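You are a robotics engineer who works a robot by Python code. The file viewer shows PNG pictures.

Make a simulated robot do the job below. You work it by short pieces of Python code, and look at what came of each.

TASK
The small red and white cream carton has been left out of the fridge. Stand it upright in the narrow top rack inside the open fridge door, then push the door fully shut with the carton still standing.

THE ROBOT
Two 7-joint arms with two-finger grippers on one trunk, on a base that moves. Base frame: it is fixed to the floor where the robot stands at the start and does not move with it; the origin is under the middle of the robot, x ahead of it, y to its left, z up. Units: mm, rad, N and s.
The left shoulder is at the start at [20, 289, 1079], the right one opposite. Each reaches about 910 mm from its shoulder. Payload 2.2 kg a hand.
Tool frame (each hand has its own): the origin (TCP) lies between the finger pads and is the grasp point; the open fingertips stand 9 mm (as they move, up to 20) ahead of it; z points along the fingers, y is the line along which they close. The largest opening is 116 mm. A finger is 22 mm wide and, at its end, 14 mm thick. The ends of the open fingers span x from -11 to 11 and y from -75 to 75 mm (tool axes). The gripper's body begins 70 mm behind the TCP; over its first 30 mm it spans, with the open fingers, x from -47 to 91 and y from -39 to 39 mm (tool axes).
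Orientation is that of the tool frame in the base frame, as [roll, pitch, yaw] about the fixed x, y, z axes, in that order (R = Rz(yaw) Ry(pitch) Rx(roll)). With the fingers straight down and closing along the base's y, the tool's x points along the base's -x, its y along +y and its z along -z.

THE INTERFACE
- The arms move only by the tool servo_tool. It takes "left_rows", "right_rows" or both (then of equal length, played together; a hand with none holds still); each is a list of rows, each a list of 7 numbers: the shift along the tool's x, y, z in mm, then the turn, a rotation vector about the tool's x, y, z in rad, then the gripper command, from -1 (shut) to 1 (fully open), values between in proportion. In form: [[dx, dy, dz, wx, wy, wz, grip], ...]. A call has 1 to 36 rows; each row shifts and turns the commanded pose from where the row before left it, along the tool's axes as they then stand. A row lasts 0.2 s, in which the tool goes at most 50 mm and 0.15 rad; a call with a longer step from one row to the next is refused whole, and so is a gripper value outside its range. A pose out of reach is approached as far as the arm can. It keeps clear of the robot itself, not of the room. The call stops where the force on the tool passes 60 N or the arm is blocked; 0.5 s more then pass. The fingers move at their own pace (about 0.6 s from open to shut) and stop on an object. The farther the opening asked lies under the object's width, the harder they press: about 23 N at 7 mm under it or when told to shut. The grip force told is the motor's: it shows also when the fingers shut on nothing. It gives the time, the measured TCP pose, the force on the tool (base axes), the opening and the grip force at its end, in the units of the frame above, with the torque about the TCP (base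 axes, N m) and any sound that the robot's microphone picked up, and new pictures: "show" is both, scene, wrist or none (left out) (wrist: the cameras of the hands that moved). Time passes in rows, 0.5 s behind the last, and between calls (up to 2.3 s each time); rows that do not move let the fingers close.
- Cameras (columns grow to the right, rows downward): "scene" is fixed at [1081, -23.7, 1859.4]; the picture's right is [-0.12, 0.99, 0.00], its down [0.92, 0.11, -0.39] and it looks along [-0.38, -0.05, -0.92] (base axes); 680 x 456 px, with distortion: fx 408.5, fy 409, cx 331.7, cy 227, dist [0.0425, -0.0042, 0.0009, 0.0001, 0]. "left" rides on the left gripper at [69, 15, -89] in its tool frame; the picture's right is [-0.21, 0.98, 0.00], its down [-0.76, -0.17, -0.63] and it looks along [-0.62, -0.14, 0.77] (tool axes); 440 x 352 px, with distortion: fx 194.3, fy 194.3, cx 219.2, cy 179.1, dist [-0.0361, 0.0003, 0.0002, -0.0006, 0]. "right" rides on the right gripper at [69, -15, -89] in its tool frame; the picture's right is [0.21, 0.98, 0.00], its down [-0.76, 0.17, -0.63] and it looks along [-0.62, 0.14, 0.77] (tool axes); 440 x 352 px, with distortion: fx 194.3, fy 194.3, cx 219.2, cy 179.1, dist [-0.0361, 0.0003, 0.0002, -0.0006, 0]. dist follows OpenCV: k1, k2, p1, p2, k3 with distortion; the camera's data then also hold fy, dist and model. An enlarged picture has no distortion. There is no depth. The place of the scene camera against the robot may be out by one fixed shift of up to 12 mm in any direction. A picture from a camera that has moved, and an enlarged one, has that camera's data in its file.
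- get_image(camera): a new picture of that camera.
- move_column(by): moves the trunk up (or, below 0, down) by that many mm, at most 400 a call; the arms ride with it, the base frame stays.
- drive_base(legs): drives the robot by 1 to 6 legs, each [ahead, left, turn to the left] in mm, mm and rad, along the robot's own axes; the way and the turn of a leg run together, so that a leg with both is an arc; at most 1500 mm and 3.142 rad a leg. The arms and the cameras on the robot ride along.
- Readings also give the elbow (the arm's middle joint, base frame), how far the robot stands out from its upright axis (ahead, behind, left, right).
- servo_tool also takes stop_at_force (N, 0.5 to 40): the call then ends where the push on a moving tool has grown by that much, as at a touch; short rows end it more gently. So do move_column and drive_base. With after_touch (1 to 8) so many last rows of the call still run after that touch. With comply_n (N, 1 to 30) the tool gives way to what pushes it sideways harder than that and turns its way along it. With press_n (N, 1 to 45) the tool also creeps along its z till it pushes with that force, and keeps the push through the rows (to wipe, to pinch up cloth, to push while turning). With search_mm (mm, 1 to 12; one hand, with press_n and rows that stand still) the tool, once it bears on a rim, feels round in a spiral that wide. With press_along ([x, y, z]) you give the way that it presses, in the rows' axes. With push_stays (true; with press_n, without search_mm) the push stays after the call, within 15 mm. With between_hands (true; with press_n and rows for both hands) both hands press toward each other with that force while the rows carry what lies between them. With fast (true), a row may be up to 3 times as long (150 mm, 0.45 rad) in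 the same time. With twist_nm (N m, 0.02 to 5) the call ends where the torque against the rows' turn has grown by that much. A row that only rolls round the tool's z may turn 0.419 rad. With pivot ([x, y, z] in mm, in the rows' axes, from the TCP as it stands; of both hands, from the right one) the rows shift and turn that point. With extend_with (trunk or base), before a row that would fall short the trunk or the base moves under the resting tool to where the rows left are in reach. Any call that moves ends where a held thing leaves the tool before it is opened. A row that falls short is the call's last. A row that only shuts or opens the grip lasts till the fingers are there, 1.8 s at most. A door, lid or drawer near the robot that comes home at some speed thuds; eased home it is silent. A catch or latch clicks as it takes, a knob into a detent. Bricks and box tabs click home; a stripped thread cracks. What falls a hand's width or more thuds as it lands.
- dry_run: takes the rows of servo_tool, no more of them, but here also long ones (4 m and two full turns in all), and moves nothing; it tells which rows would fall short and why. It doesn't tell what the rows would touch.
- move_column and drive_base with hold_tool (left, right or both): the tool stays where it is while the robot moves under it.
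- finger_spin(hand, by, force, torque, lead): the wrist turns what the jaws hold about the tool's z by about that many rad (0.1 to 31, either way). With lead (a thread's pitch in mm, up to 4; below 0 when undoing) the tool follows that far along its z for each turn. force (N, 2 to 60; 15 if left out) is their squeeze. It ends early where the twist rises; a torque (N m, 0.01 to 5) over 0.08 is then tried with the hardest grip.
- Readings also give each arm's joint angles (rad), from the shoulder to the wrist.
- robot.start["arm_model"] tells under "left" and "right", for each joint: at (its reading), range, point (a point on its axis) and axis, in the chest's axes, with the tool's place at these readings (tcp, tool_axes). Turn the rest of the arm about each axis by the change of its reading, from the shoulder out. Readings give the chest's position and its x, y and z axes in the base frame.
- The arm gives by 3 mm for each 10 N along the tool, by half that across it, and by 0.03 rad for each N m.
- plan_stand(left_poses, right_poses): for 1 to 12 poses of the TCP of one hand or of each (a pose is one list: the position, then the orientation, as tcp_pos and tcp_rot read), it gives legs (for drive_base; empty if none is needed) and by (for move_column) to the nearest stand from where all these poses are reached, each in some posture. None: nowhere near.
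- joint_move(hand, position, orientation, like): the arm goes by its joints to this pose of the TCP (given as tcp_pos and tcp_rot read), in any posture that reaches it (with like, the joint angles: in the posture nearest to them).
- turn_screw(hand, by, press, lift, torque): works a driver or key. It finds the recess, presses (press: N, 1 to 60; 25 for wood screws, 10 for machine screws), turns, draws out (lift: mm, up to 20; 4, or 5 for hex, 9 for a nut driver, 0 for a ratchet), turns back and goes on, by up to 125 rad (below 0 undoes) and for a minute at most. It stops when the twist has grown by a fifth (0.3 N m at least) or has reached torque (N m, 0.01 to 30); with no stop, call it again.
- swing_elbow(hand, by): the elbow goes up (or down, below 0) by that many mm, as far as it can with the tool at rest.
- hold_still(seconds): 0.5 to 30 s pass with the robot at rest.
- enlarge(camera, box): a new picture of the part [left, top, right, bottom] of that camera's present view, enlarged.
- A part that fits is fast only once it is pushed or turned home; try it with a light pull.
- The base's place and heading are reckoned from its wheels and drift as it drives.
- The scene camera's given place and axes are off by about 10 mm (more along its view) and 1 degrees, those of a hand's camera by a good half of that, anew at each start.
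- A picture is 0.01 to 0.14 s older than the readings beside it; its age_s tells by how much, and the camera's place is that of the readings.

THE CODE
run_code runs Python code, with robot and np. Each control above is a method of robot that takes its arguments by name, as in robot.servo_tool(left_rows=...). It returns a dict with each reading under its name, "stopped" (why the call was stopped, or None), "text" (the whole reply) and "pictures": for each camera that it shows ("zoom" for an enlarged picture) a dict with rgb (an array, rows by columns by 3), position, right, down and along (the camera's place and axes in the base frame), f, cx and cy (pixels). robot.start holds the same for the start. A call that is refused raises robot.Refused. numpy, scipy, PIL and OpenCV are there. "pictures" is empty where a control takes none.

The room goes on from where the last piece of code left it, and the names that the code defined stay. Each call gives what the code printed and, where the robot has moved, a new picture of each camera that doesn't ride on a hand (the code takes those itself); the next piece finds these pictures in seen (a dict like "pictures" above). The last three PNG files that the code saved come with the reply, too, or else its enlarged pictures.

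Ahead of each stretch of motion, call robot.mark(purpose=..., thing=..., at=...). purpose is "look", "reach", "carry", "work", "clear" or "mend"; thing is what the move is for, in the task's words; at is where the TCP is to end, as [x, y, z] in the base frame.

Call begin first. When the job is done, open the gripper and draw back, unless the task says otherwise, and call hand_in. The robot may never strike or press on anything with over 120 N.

Request:
begin()

```text
The code runs in /workdir/runs/start0.
clock: 0.0
left_tcp_pos: [459.4, 117.9, 1255.6]
left_tcp_rot: [3.14, 0.0, 3.141]
left_wrist_force: [0.0, -0.6, -0.3]
left_ft_torque: [-0.01, 0.05, 0.0]
left_width: 114.4
left_finger_force: 0.1
left_joint angles: [2.852, -0.04, 0.457, 1.246, -0.094, -1.614, 0.447]
left_elbow: [150.1, 258.7, 1418.7]
right_tcp_pos: [545.3, -300.3, 1323.8]
right_tcp_rot: [-3.142, 0.002, 3.14]
right_wrist_force: [-1.2, -0.2, 0.2]
right_ft_torque: [-0.01, 0.0, 0.02]
right_width: 114.5
right_finger_force: 0.1
right_joint angles: [2.553, 0.01, -0.016, 0.546, 0.0, -2.002, -0.019]
right_elbow: [249.0, -295.6, 1363.6]
trunk travel left (down, up): [-222.0, 268.0]
robot x, y, heading: [-0.7, -2.0, 0.003]
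stands out: [592.0, 274.0, 350.0, 375.0]
chest position: [2.5, 0.5, 1079.0]
chest axes: [[1.0, 0.0, -0.0038], [0.0, 1.0, 0.0008], [0.0038, -0.0008, 1.0]]
at 0 s; pictures: scene
```

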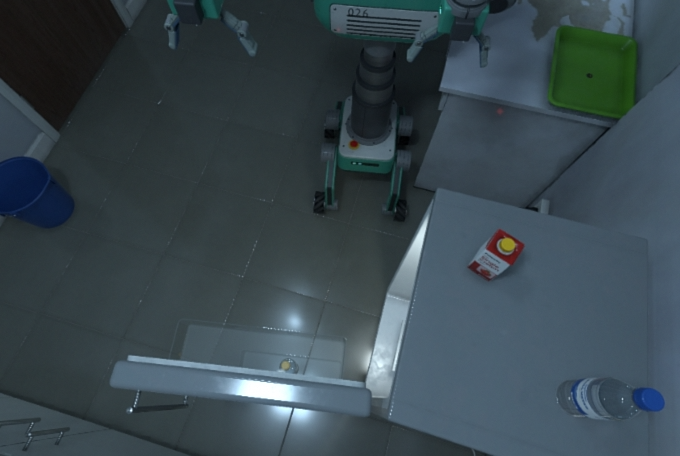

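```python
import numpy as np, cv2
from PIL import Image
print(robot.start.keys())
print(robot.start['arm_model'])
for k,v in robot.start['pictures'].items():
    print(k,{a:b for a,b in v.items() if a!='rgb'})
P={}
for c in ['scene','left','right']:
    r=robot.get_image(camera=c)
    p=r['pictures'][c]; P[c]=p
    print(c,{a:b for a,b in p.items() if a!='rgb'})
    Image.fromarray(p['rgb']).resize((p['rgb'].shape[1]*2,p['rgb'].shape[0]*2),Image.LANCZOS).save(c+'.png')
```

```text
dict_keys(['stopped', 'text', 'clock', 'left_tcp_pos', 'left_tcp_rot', 'left_wrist_force', 'left_ft_torque', 'left_width', 'left_finger_force', 'left_joint angles', 'left_elbow', 'right_tcp_pos', 'right_tcp_rot', 'right_wrist_force', 'right_ft_torque', 'right_width', 'right_finger_force', 'right_joint angles', 'right_elbow', 'trunk travel left (down, up)', 'robot x, y, heading', 'stands out', 'chest position', 'chest axes', 'pictures', 'arm_model'])
{'left': {'at': [2.85134, -0.03927, 0.4578, 1.24634, -0.09425, -1.6146, 0.44628], 'range': [[-1.15192, 2.96706], [-0.40143, 2.56563], [-2.56563, 2.56563], [0.03491, 2.51327], [-2.86234, 2.86234], [-2.00713, 2.00713], [-3.00197, 3.00197]], 'point': [[15.9, 216.5, 0.9], [15.9, 289.4, 0.9], [46.7, 285.2, 105.5], [145.4, 261.6, 341.3], [242.1, 218.5, 377.8], [448.0, 120.0, 389.2], [448.3, 120.0, 334.2]], 'axis': [[0.0, -1.0, 0.0008], [-0.9593, 0.0002, 0.2825], [-0.2823, 0.0386, -0.9585], [0.4339, 0.8963, -0.0918], [-0.9009, 0.4311, -0.05], [-0.4315, -0.9021, -0.0023], [-0.0066, 0.0006, 1.0]], 'slides': [False, False, False, False, False, False, False], 'tcp': [449.3, 119.9, 181.6], 'tool_axes': [[-1.0, -0.0001, -0.0066], [-0.0001, 1.0, -0.0006], [0.0066, -0.0006, -1.0]]}, 'right': {'at': [2.55411, 0.011, -0.01658, 0.54664, -0.00017, -2.00259, -0.0199],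 'range': [[-1.15192, 2.96706], [-0.40143, 2.56563], [-2.56563, 2.56563], [0.03491, 2.51327], [-2.86234, 2.86234], [-2.00713, 2.00713], [-3.00197, 3.00197]], 'point': [[15.9, -214.8, 1.3], [15.9, -287.7, 1.3], [76.1, -288.9, 92.4], [242.5, -292.0, 287.8], [326.5, -293.7, 362.0], [533.1, -297.7, 459.4], [533.6, -297.8, 404.4]], 'axis': [[0.0, -1.0, 0.0008], [0.8345, -0.0004, -0.551], [0.551, -0.0104, 0.8344], [0.0199, 0.9998, -0.0007], [0.9043, -0.0177, 0.4264], [-0.0199, -0.9998, 0.0008], [0.0087, -0.001, -1.0]], 'slides': [False, False, False, False, False, False, False], 'tcp': [534.9, -297.9, 251.8], 'tool_axes': [[-1.0, 0.0, -0.0087], [0.0, 1.0, -0.001], [0.0087, -0.001, -1.0]]}}
scene {'position': array([1081. ,  -23.7, 1859.4]), 'right': array([-0.1189,  0.9929,  0.    ]), 'down': array([ 0.9161,  0.1097, -0.3855]), 'along': array([-0.3828, -0.0458, -0.9227]), 'f': 408.5, 'cx': 331.7, 'cy': 227.0, 'fy': 409.0, 'dist': array([ 0.0425, -0.0042,  0.0009,  0.0001,  0.    ]), 'model': 'radial', 'age_s': 0.118}
right {'position': array([ 474.3, -314.9, 1413.6]), 'right': array([-2.157e-01,  9.765e-01,  4.000e-04]), 'down': array([0.756 , 0.1667, 0.6329]), 'along': array([ 0.618 ,  0.1368, -0.7742]), 'f': 194.3, 'cx': 219.2, 'cy': 179.1, 'fy': 194.3, 'dist': array([-0.0361,  0.0003,  0.0002, -0.0006,  0.    ]), 'model': 'radial', 'age_s': 0.106}
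left {'position': array([ 388.9,  132.6, 1344.5]), 'right': array([ 2.153e-01,  9.765e-01, -4.000e-04]), 'down': array([ 0.7577, -0.1668,  0.631 ]), 'along': array([ 0.6162, -0.1362, -0.7758]), 'f': 194.3, 'cx': 219.2, 'cy': 179.1, 'fy': 194.3, 'dist': array([-0.0361,  0.0003,  0.0002, -0.0006,  0.    ]), 'model': 'radial', 'age_s': 0.108}
scene {'position': array([1081. ,  -23.7, 1859.4]), 'right': array([-0.1189,  0.9929,  0.    ]), 'down': array([ 0.9161,  0.1097, -0.3855]), 'along': array([-0.3828, -0.0458, -0.9227]), 'f': 408.5, 'cx': 331.7, 'cy': 227.0, 'fy': 409.0, 'dist': array([ 0.0425, -0.0042,  0.0009,  0.0001,  0.    ]), 'model': 'radial', 'age_s': 0.118}
left {'position': array([ 388.9,  132.6, 1344.5]), 'right': array([ 2.153e-01,  9.765e-01, -4.000e-04]), 'down': array([ 0.7577, -0.1668,  0.631 ]), 'along': array([ 0.6162, -0.1362, -0.7758]), 'f': 194.3, 'cx': 219.2, 'cy': 179.1, 'fy': 194.3, 'dist': array([-0.0361,  0.0003,  0.0002, -0.0006,  0.    ]), 'model': 'radial', 'age_s': 0.108}
right {'position': array([ 474.3, -314.9, 1413.6]), 'right': array([-2.157e-01,  9.765e-01,  4.000e-04]), 'down': array([0.756 , 0.1667, 0.6329]), 'along': array([ 0.618 ,  0.1368, -0.7742]), 'f': 194.3, 'cx': 219.2, 'cy': 179.1, 'fy': 194.3, 'dist': array([-0.0361,  0.0003,  0.0002, -0.0006,  0.    ]), 'model': 'radial', 'age_s': 0.106}
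at 0 s; pictures: scene.png, left.png, right.png
```

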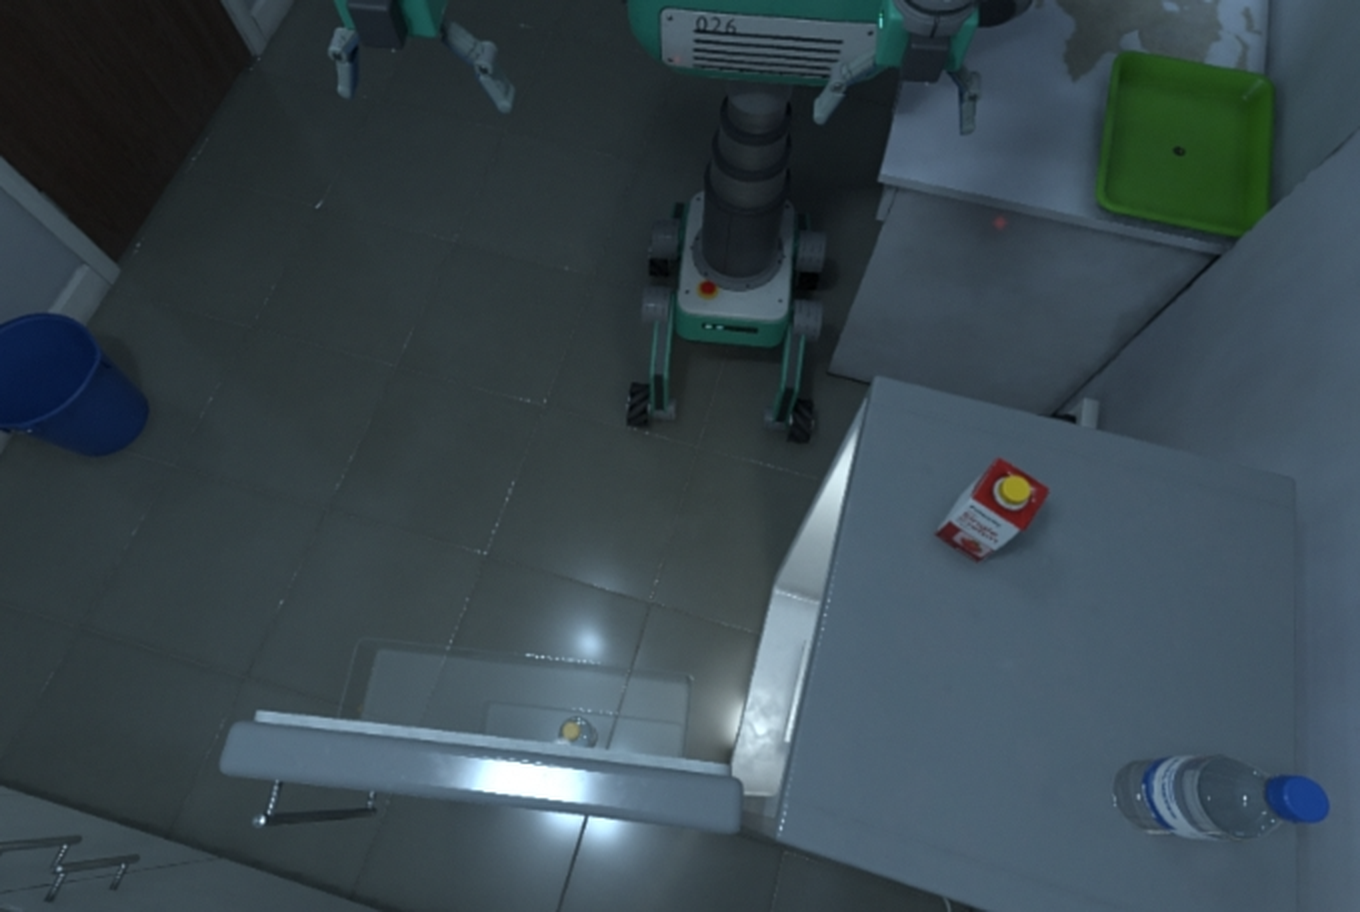

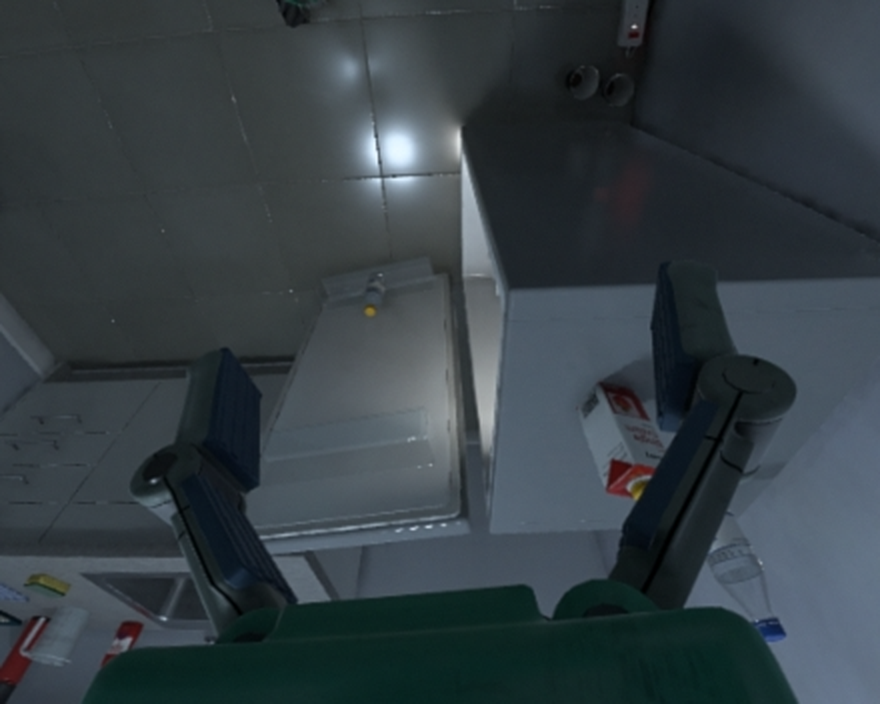

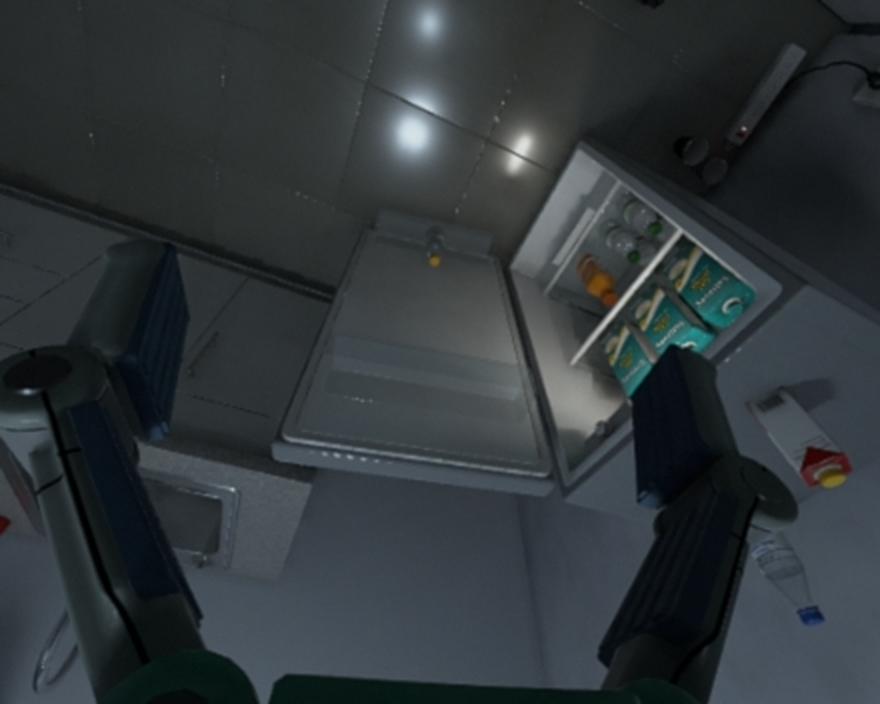

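```python
Z={}
def zoom(cam,box,name,gain=1.0,gamma=1.0):
    r=robot.enlarge(camera=cam,box=box)
    p=r['pictures']['zoom']; Z[name]=p
    im=p['rgb'].astype(float)/255
    im=np.clip(im*gain,0,1)**gamma
    Image.fromarray((im*255).astype(np.uint8)).save(name+'.png')
    print(name,p['rgb'].shape,{a:b for a,b in p.items() if a!='rgb'})
    return p
zoom('scene',[450,215,550,295],'s_cart',1.5)
zoom('left',[275,175,355,260],'l_cart',1.5)
zoom('right',[360,180,440,260],'r_cart',1.8)
```

```text
s_cart (455, 680, 3) {'position': array([1081. ,  -23.7, 1859.4]), 'right': array([-0.1189,  0.9929,  0.    ]), 'down': array([ 0.9161,  0.1097, -0.3855]), 'along': array([-0.3828, -0.0458, -0.9227]), 'f': 2339.9, 'cx': -615.5, 'cy': 68.5, 'age_s': 0.118}
l_cart (351, 440, 3) {'position': array([ 388.9,  132.6, 1344.5]), 'right': array([ 2.153e-01,  9.765e-01, -4.000e-04]), 'down': array([ 0.7577, -0.1668,  0.631 ]), 'along': array([ 0.6162, -0.1362, -0.7758]), 'f': 780.8, 'cx': -172.9, 'cy': 16.9, 'age_s': 0.108}
r_cart (351, 440, 3) {'position': array([ 474.3, -314.9, 1413.6]), 'right': array([-2.157e-01,  9.765e-01,  4.000e-04]), 'down': array([0.756 , 0.1667, 0.6329]), 'along': array([ 0.618 ,  0.1368, -0.7742]), 'f': 800.7, 'cx': -561.3, 'cy': -3.8, 'age_s': 0.106}
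at 0 s; pictures: s_cart.png, l_cart.png, r_cart.png
```

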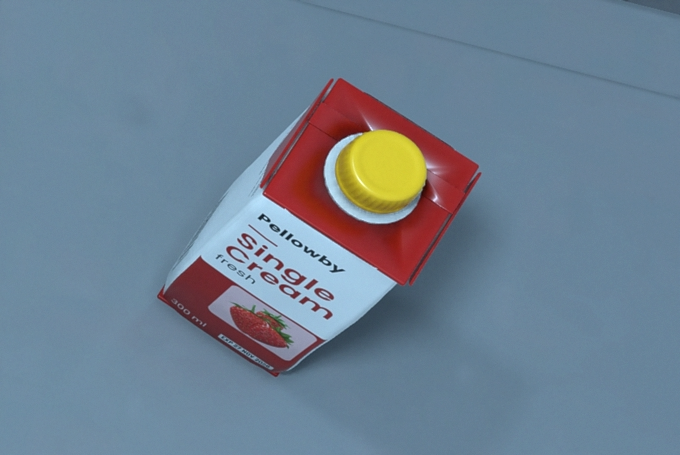

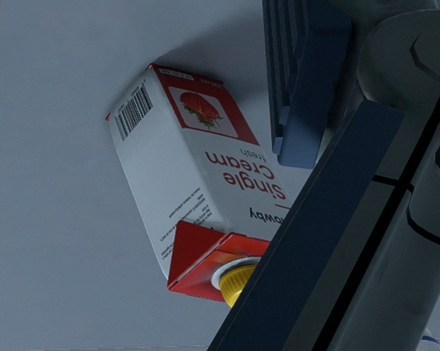

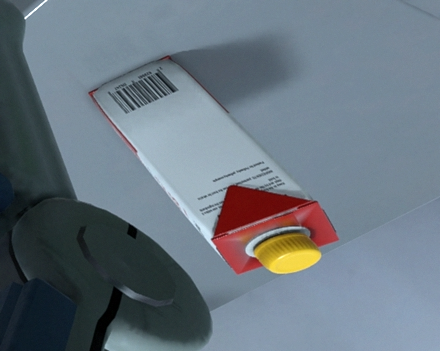

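```python
def ray(p,u,v):
    fx=p['f']; fy=p.get('fy',fx)
    if 'dist' in p and p['dist'] is not None:
        K=np.array([[fx,0,p['cx']],[0,fy,p['cy']],[0,0,1]])
        x,y=cv2.undistortPoints(np.array([[[u,v]]],float),K,np.array(p['dist']))[0,0]
    else:
        x,y=(u-p['cx'])/fx,(v-p['cy'])/fy
    d=np.array(p['along'])+x*np.array(p['right'])+y*np.array(p['down'])
    return np.array(p['position'],float),d/np.linalg.norm(d)
def tri(*obs):
    A=np.zeros((3,3));b=np.zeros(3);rs=[]
    for p,u,v in obs:
        o,d=ray(p,u,v);M=np.eye(3)-np.outer(d,d);A+=M;b+=M@o;rs.append((o,M))
    X=np.linalg.solve(A,b)
    return X,[float(np.linalg.norm(M@(X-o)).round(1)) for o,M in rs]
def onz(p,u,v,z):
    o,d=ray(p,u,v);return o+d*(z-o[2])/d[2]
def proj(p,X):
    v=np.array(X,float)-p['position'];z=v@p['along'];x=v@p['right']/z;y=v@p['down']/z
    if 'dist' in p and p['dist'] is not None:
        k1,k2,p1,p2,k3=p['dist'];r2=x*x+y*y;s=1+k1*r2+k2*r2*r2+k3*r2**3
        x,y=x*s+2*p1*x*y+p2*(r2+2*x*x),y*s+p1*(r2+2*y*y)+2*p2*x*y
    return np.array([p['cx']+p['f']*x,p['cy']+p.get('fy',p['f'])*y])
np.set_printoptions(precision=3,suppress=True)
s,l,r=Z['s_cart'],Z['l_cart'],Z['r_cart']
print('A',tri((s,337,78),(l,228,233),(r,318,202)))
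print('D',tri((s,263,192),(l,168,288),(r,213,238)))
print('B',tri((s,480,170),(r,338,240)))
print('C',tri((s,410,286),(r,238,274)))
print("D'",tri((s,158,296),(l,107,118),(r,89,93)))
print("A'",tri((l,152,65),(r,170,56)))
print("D' lr",tri((l,107,118),(r,89,93)))
print("A lr",tri((l,228,233),(r,318,202)))
print("D lr",tri((l,168,288),(r,213,238)))
print('cap',tri((s,388,165),(r,295,262)))
zoom('scene',[100,300,400,440],'s_door',1.6)
zoom('left',[115,115,255,290],'l_door',1.8)
zoom('right',[125,95,295,255],'r_door',2.2)
```

```text
A (array([ 739.637,  257.764, 1126.488]), [3.9, 8.9, 6.9])
D (array([ 784.149,  232.23 , 1125.102]), [3.6, 8.3, 6.0])
B (array([ 769.69 ,  306.862, 1130.574]), [2.2, 2.2])
C (array([ 814.154,  280.993, 1130.404]), [1.0, 1.0])
D' (array([ 783.244,  233.566, 1005.219]), [3.7, 7.7, 4.8])
A' (array([ 731.391,  250.852, 1014.932]), [4.3, 4.3])
D' lr (array([ 776.535,  227.077, 1011.107]), [5.1, 5.1])
A lr (array([ 731.159,  249.395, 1132.124]), [6.4, 6.4])
D lr (array([ 776.924,  225.704, 1129.319]), [6.1, 6.1])
cap (array([ 778.139,  270.27 , 1145.403]), [1.9, 1.9])
s_door (455, 680, 3) {'position': array([1081. ,  -23.7, 1859.4]), 'right': array([-0.119,  0.993,  0.   ]), 'down': array([ 0.916,  0.11 , -0.386]), 'along': array([-0.383, -0.046, -0.923]), 'f': 936.8, 'cx': 523.7, 'cy': -67.7, 'age_s': 0.118}
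l_door (351, 440, 3) {'position': array([ 388.9,  132.6, 1344.5]), 'right': array([ 0.215,  0.977, -0.   ]), 'down': array([ 0.758, -0.167,  0.631]), 'along': array([ 0.616, -0.136, -0.776]), 'f': 382.0, 'cx': 288.8, 'cy': 127.8, 'age_s': 0.108}
r_door (351, 440, 3) {'position': array([ 474.3, -314.9, 1413.6]), 'right': array([-0.216,  0.977,  0.   ]), 'down': array([0.756, 0.167, 0.633]), 'along': array([ 0.618,  0.137, -0.774]), 'f': 419.7, 'cx': 240.2, 'cy': 184.5, 'age_s': 0.106}
at 0 s; pictures: s_door.png, l_door.png, r_door.png
```

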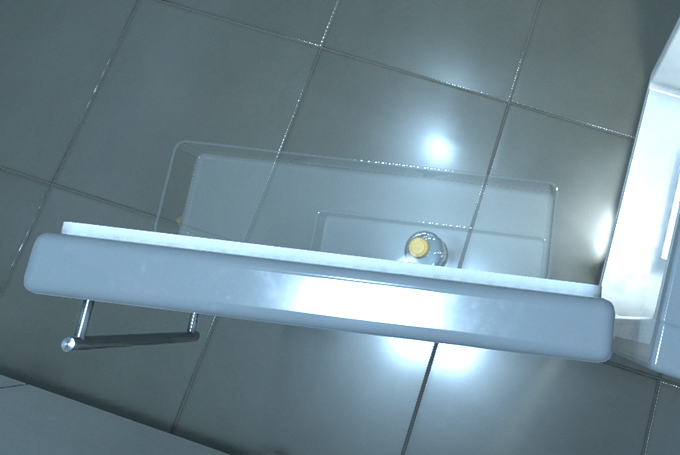

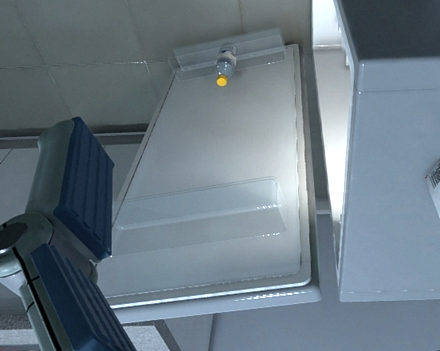

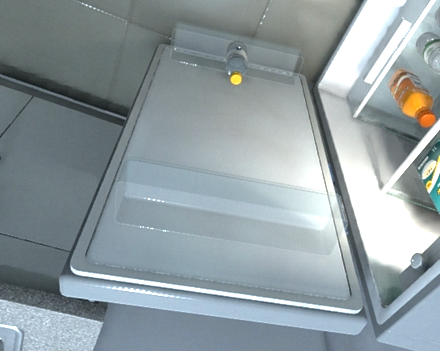

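```python
def zoom2(cam,box,name,scale=2,lo=1,hi=99.5):
    r=robot.enlarge(camera=cam,box=box)
    p=r['pictures']['zoom']; Z[name]=p
    im=p['rgb'].astype(float)
    a,b=np.percentile(im,lo),np.percentile(im,hi)
    im=np.clip((im-a)/(b-a),0,1)
    I=Image.fromarray((im*255).astype(np.uint8))
    I=I.resize((I.width*scale,I.height*scale),Image.BICUBIC); I.save(name+'.png')
    q=dict(p); q['f']=p['f']*scale; q['cx']=(p['cx']+.5)*scale-.5; q['cy']=(p['cy']+.5)*scale-.5; q['rgb']=np.array(I)
    Z[name]=q
    return q
zoom2('right',[150,160,280,225],'r_rack')
zoom2('left',[125,190,240,280],'l_rack')
zoom2('scene',[160,305,360,400],'s_rack')
```

```text
at 0 s; pictures: r_rack.png, l_rack.png, s_rack.png
```

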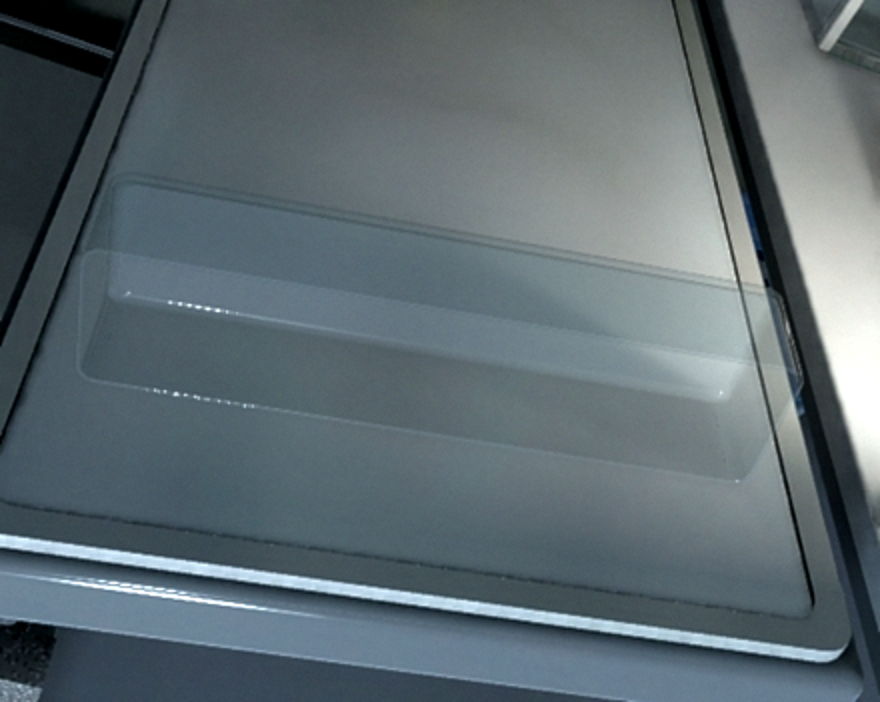

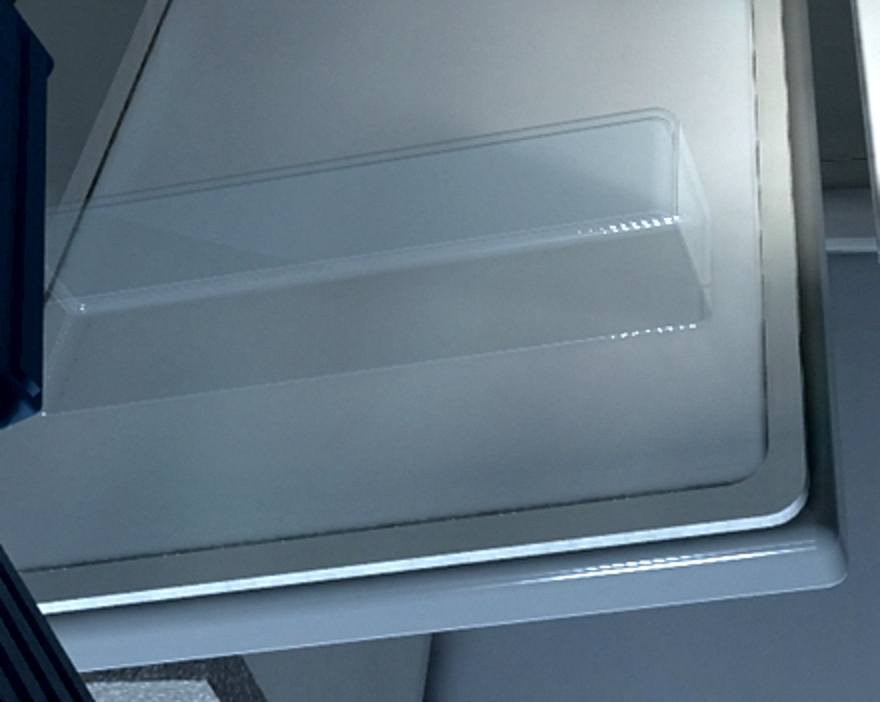

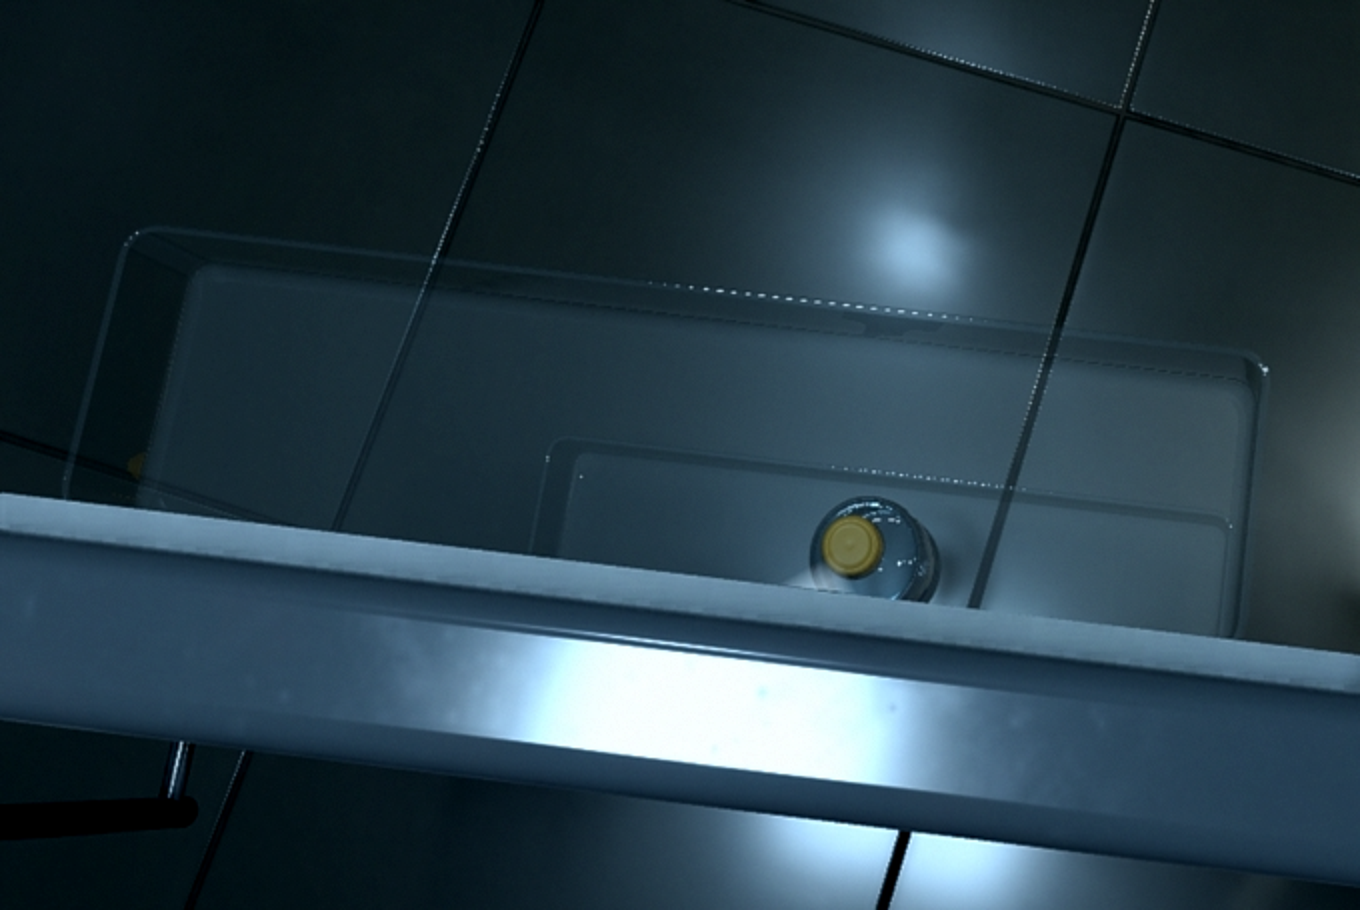

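```python
s,l,r=Z['s_rack'],Z['l_rack'],Z['r_rack']
print('rim FL',tri((s,126,225),(r,82,248)))
print('rim FR',tri((s,1271,355),(r,808,372),(l,708,205)))
print('bot FL',tri((s,192,263),(r,115,172)))
print('bot FR',tri((s,1253,385),(r,782,288),(l,678,106)))
print('rim BL',tri((r,76,377),(l,42,414)))
print('rim BR',tri((r,745,483),(l,710,325)))
print('fl BL',tri((r,108,296),(l,75,313)))
print('fl BR',tri((r,728,400),(l,682,220)))
s,l,r=Z['s_door'],Z['l_door'],Z['r_door']
print('bottle cap',tri((s,418,247),(l,221.5,81.5),(r,236,79.5)))
print('gasket top free',tri((s,63,222),(r,69,268)))
print('gasket top hinge',tri((s,601,285),(r,362,311),(l,311,282)))
S,L,R=P['scene'],P['left'],P['right']
print('fridge top near front',tri((S,437.5,188),(L,254.5,144.5),(R,402,142.5)))
print('fridge top far front',tri((S,388,419),(L,245,266),(R,283,250)))
print('water cap',tri((S,651,399),(L,385,317),(R,406,309)))
zoom2('scene',[340,170,480,440],'s_fr')
zoom2('right',[240,60,420,265],'r_fr')
zoom2('left',[200,50,330,285],'l_fr')
```

```text
rim FL (array([ 947.779, -416.898,  862.476]), [6.6, 6.6])
rim FR (array([947.421,  -2.889, 864.904]), [3.8, 5.6, 5.1])
bot FL (array([ 948.984, -415.301,  790.169]), [5.5, 5.5])
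bot FR (array([945.263, -11.09 , 796.091]), [3.4, 1.4, 3.6])
rim BL (array([1053.432, -424.521,  858.678]), [0.7, 0.7])
rim BR (array([1037.67 ,  -15.946,  873.503]), [3.6, 3.6])
fl BL (array([1040.89 , -419.281,  797.719]), [1.1, 1.1])
fl BR (array([1015.921,  -26.362,  821.02 ]), [6.5, 6.5])
bottle cap (array([ 987.4  , -211.999,  300.879]), [9.3, 8.5, 1.6])
gasket top free (array([1046.848, -458.971,  975.247]), [9.8, 9.8])
gasket top hinge (array([1043.753,   33.145,  983.816]), [6.9, 6.0, 5.0])
fridge top near front (array([ 593.094,  166.391, 1001.235]), [4.7, 6.7, 3.2])
fridge top far front (array([1100.554,   81.219,  996.865]), [5.2, 8.9, 5.3])
water cap (array([1022.822,  420.958, 1213.93 ]), [4.3, 10.9, 7.8])
at 0 s; pictures: s_fr.png, r_fr.png, l_fr.png
```

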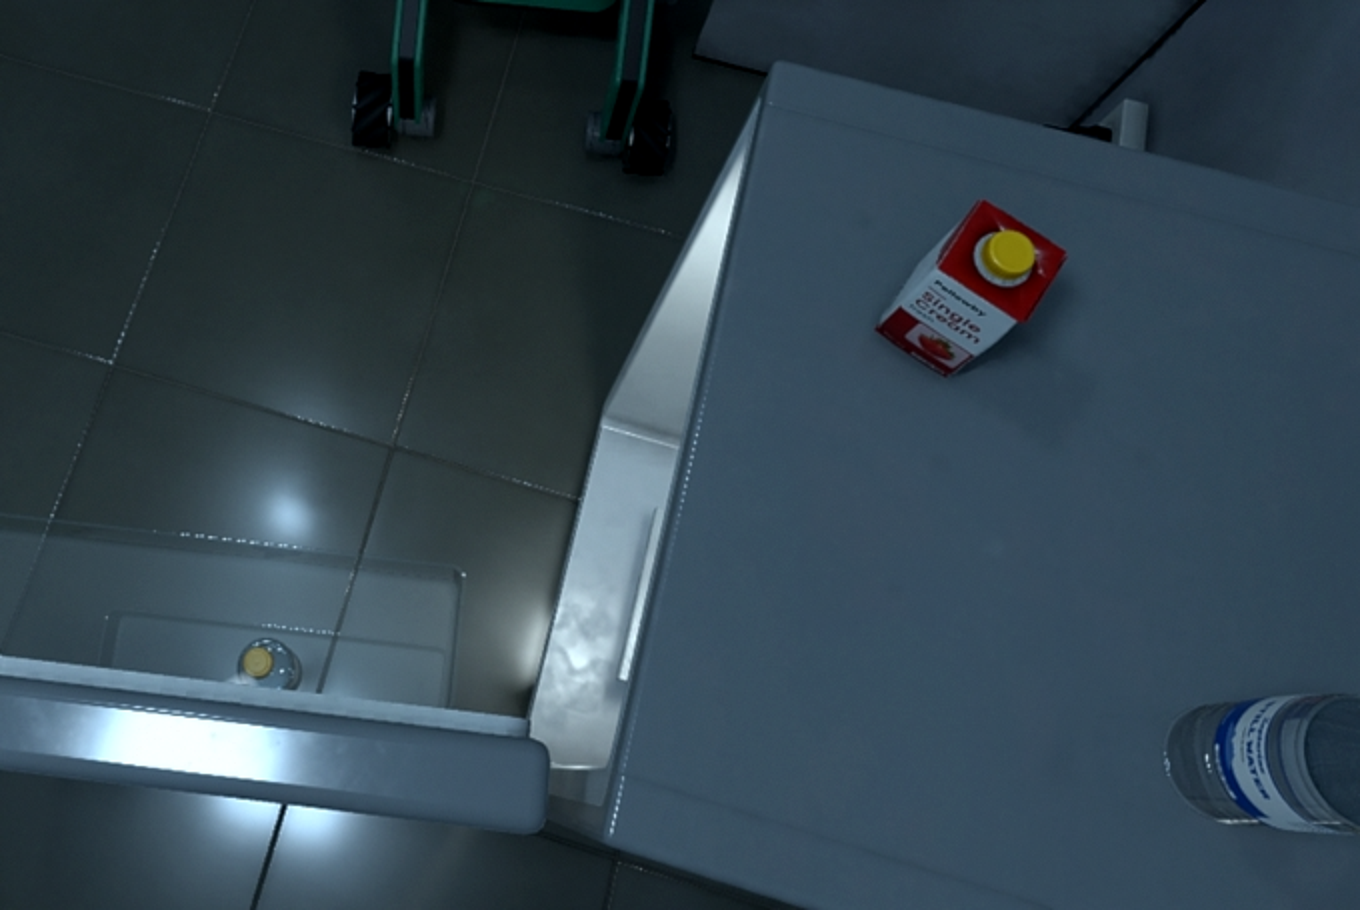

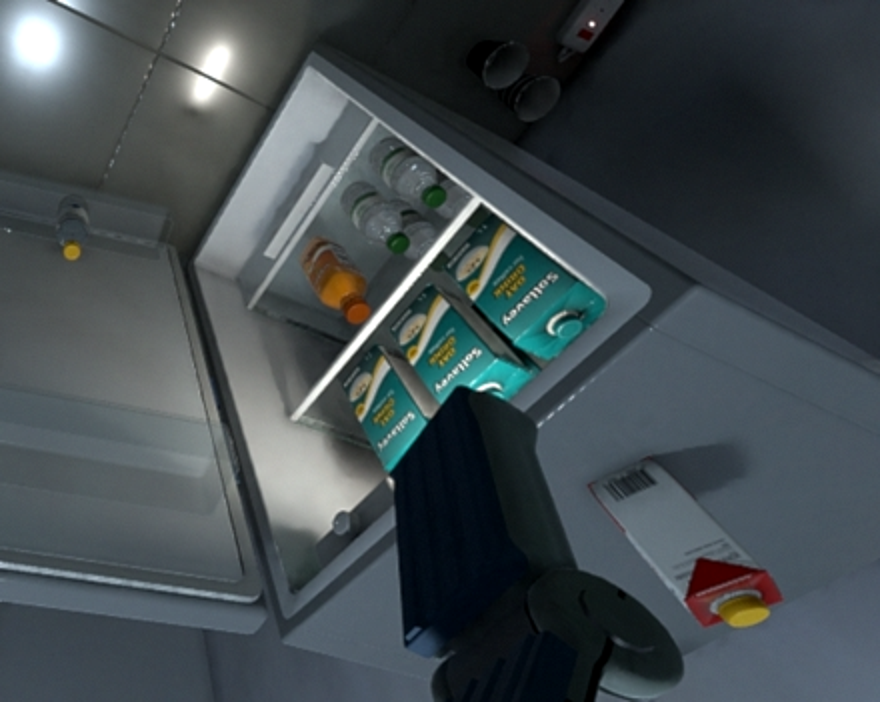

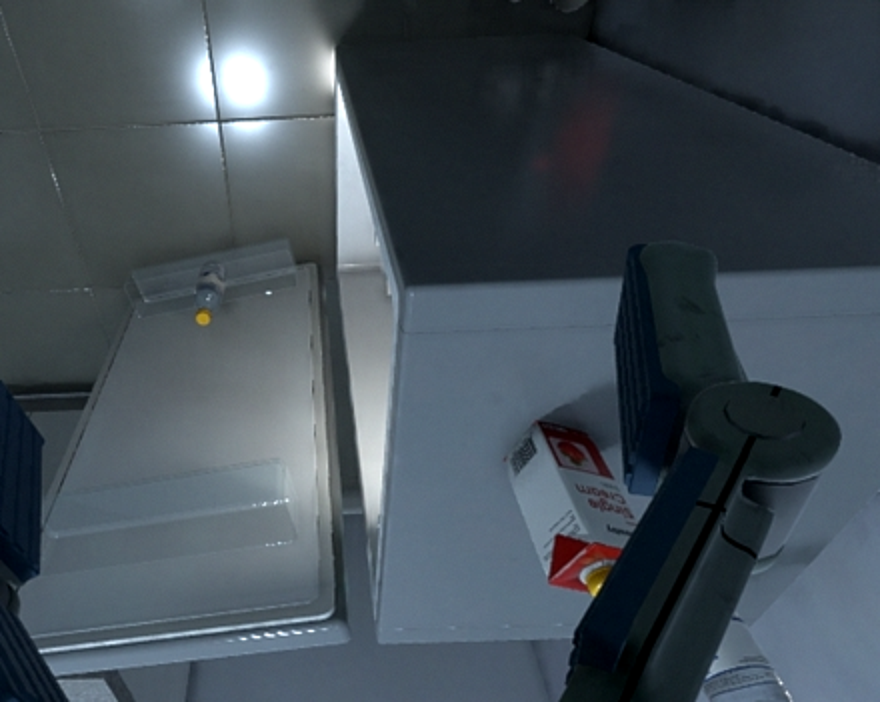

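```python
zoom2('scene',[150,0,280,80],'s_rh')
zoom2('scene',[390,0,510,80],'s_lh')
zoom2('scene',[290,90,450,230],'s_base')
```

```text
at 0 s; pictures: s_rh.png, s_lh.png, s_base.png
```

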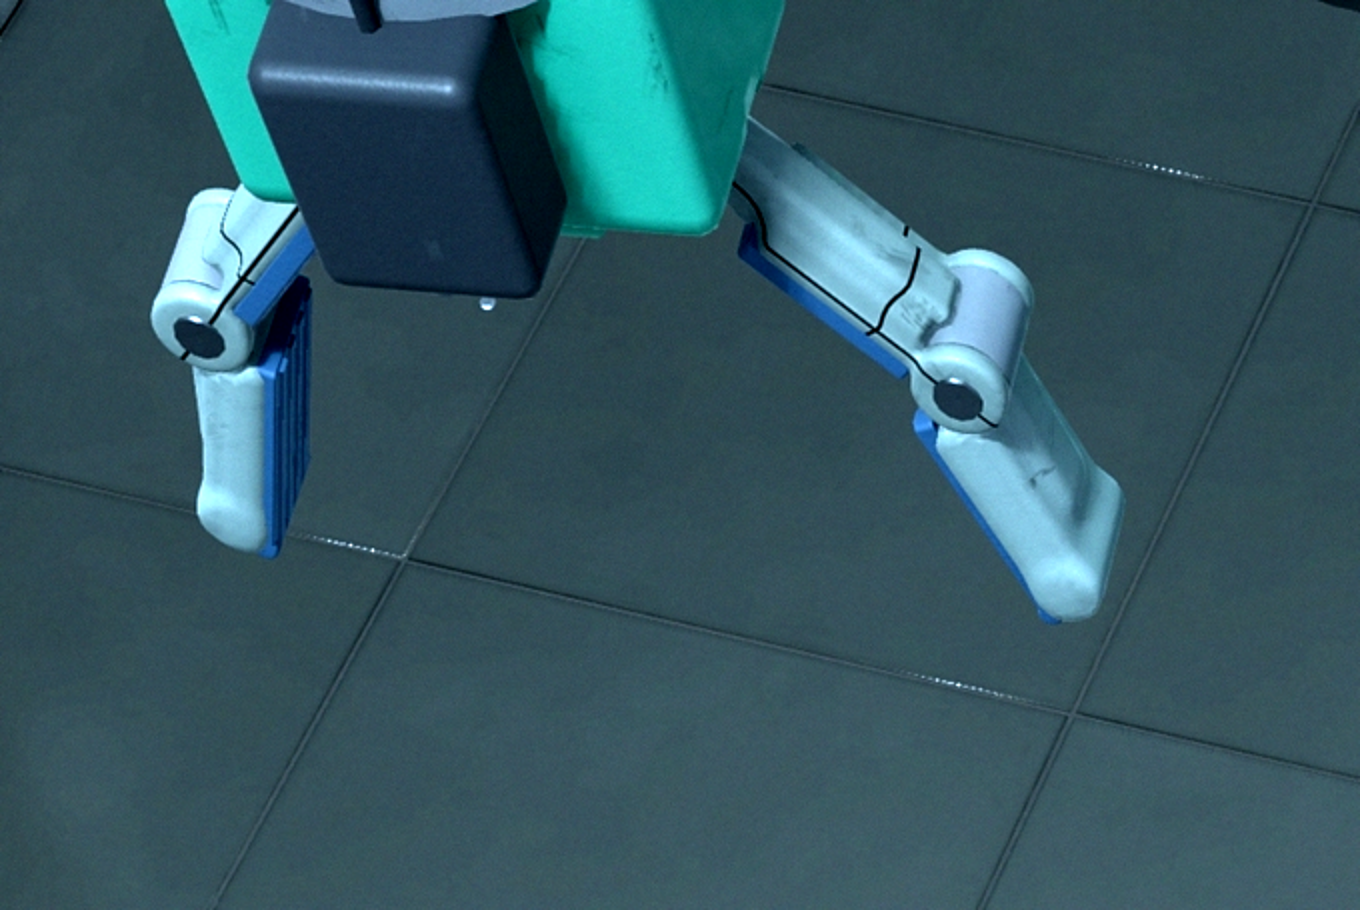

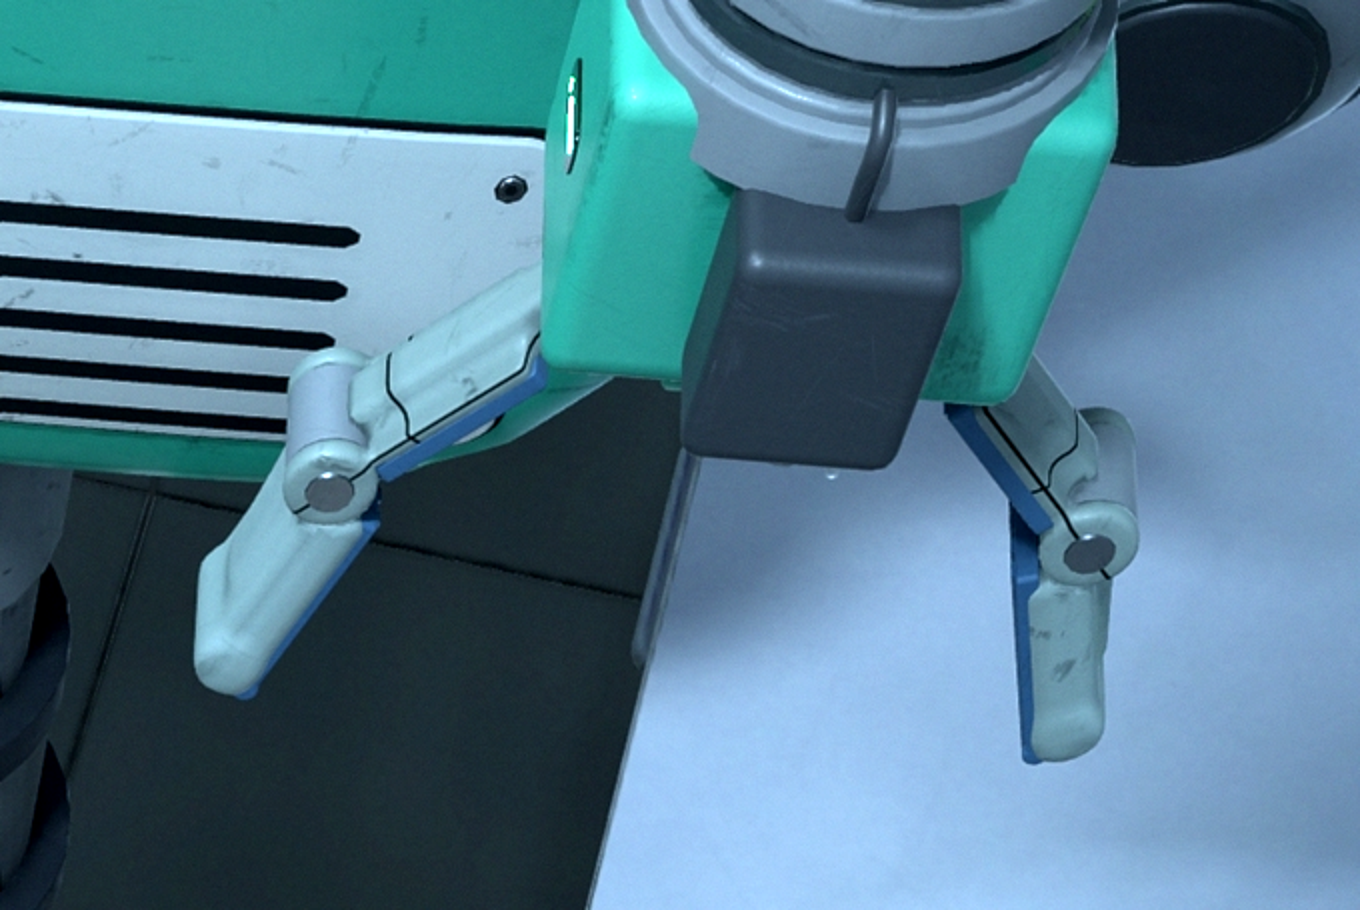

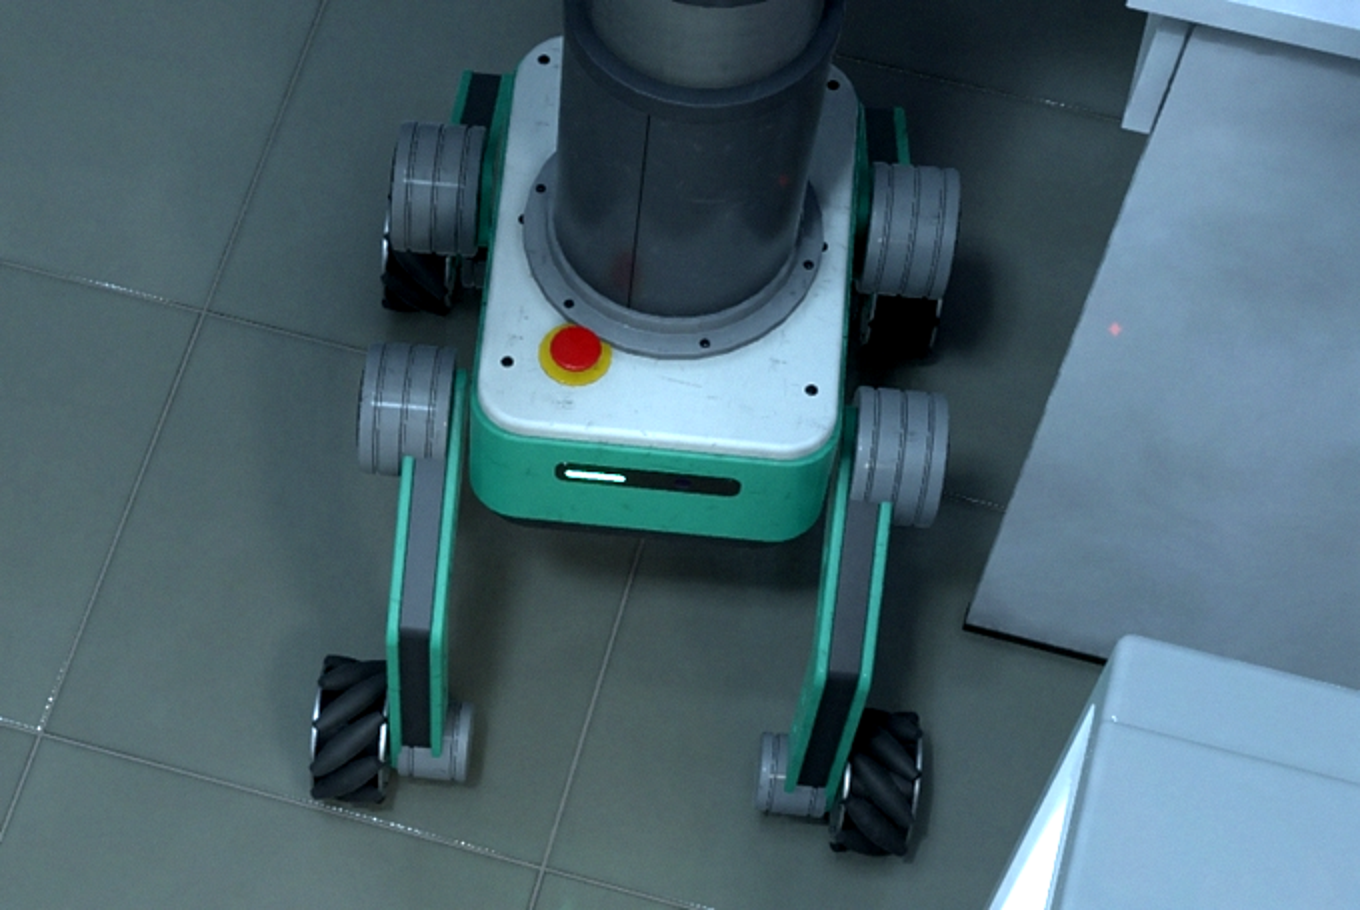

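```python
zoom2('scene',[0,0,680,456],'s_all',hi=90)
zoom2('left',[0,0,280,200],'l_floor',scale=3,hi=93)
zoom2('right',[0,0,340,160],'r_floor',scale=3,hi=88)
```

```text
at 0 s; pictures: s_all.png, l_floor.png, r_floor.png
```

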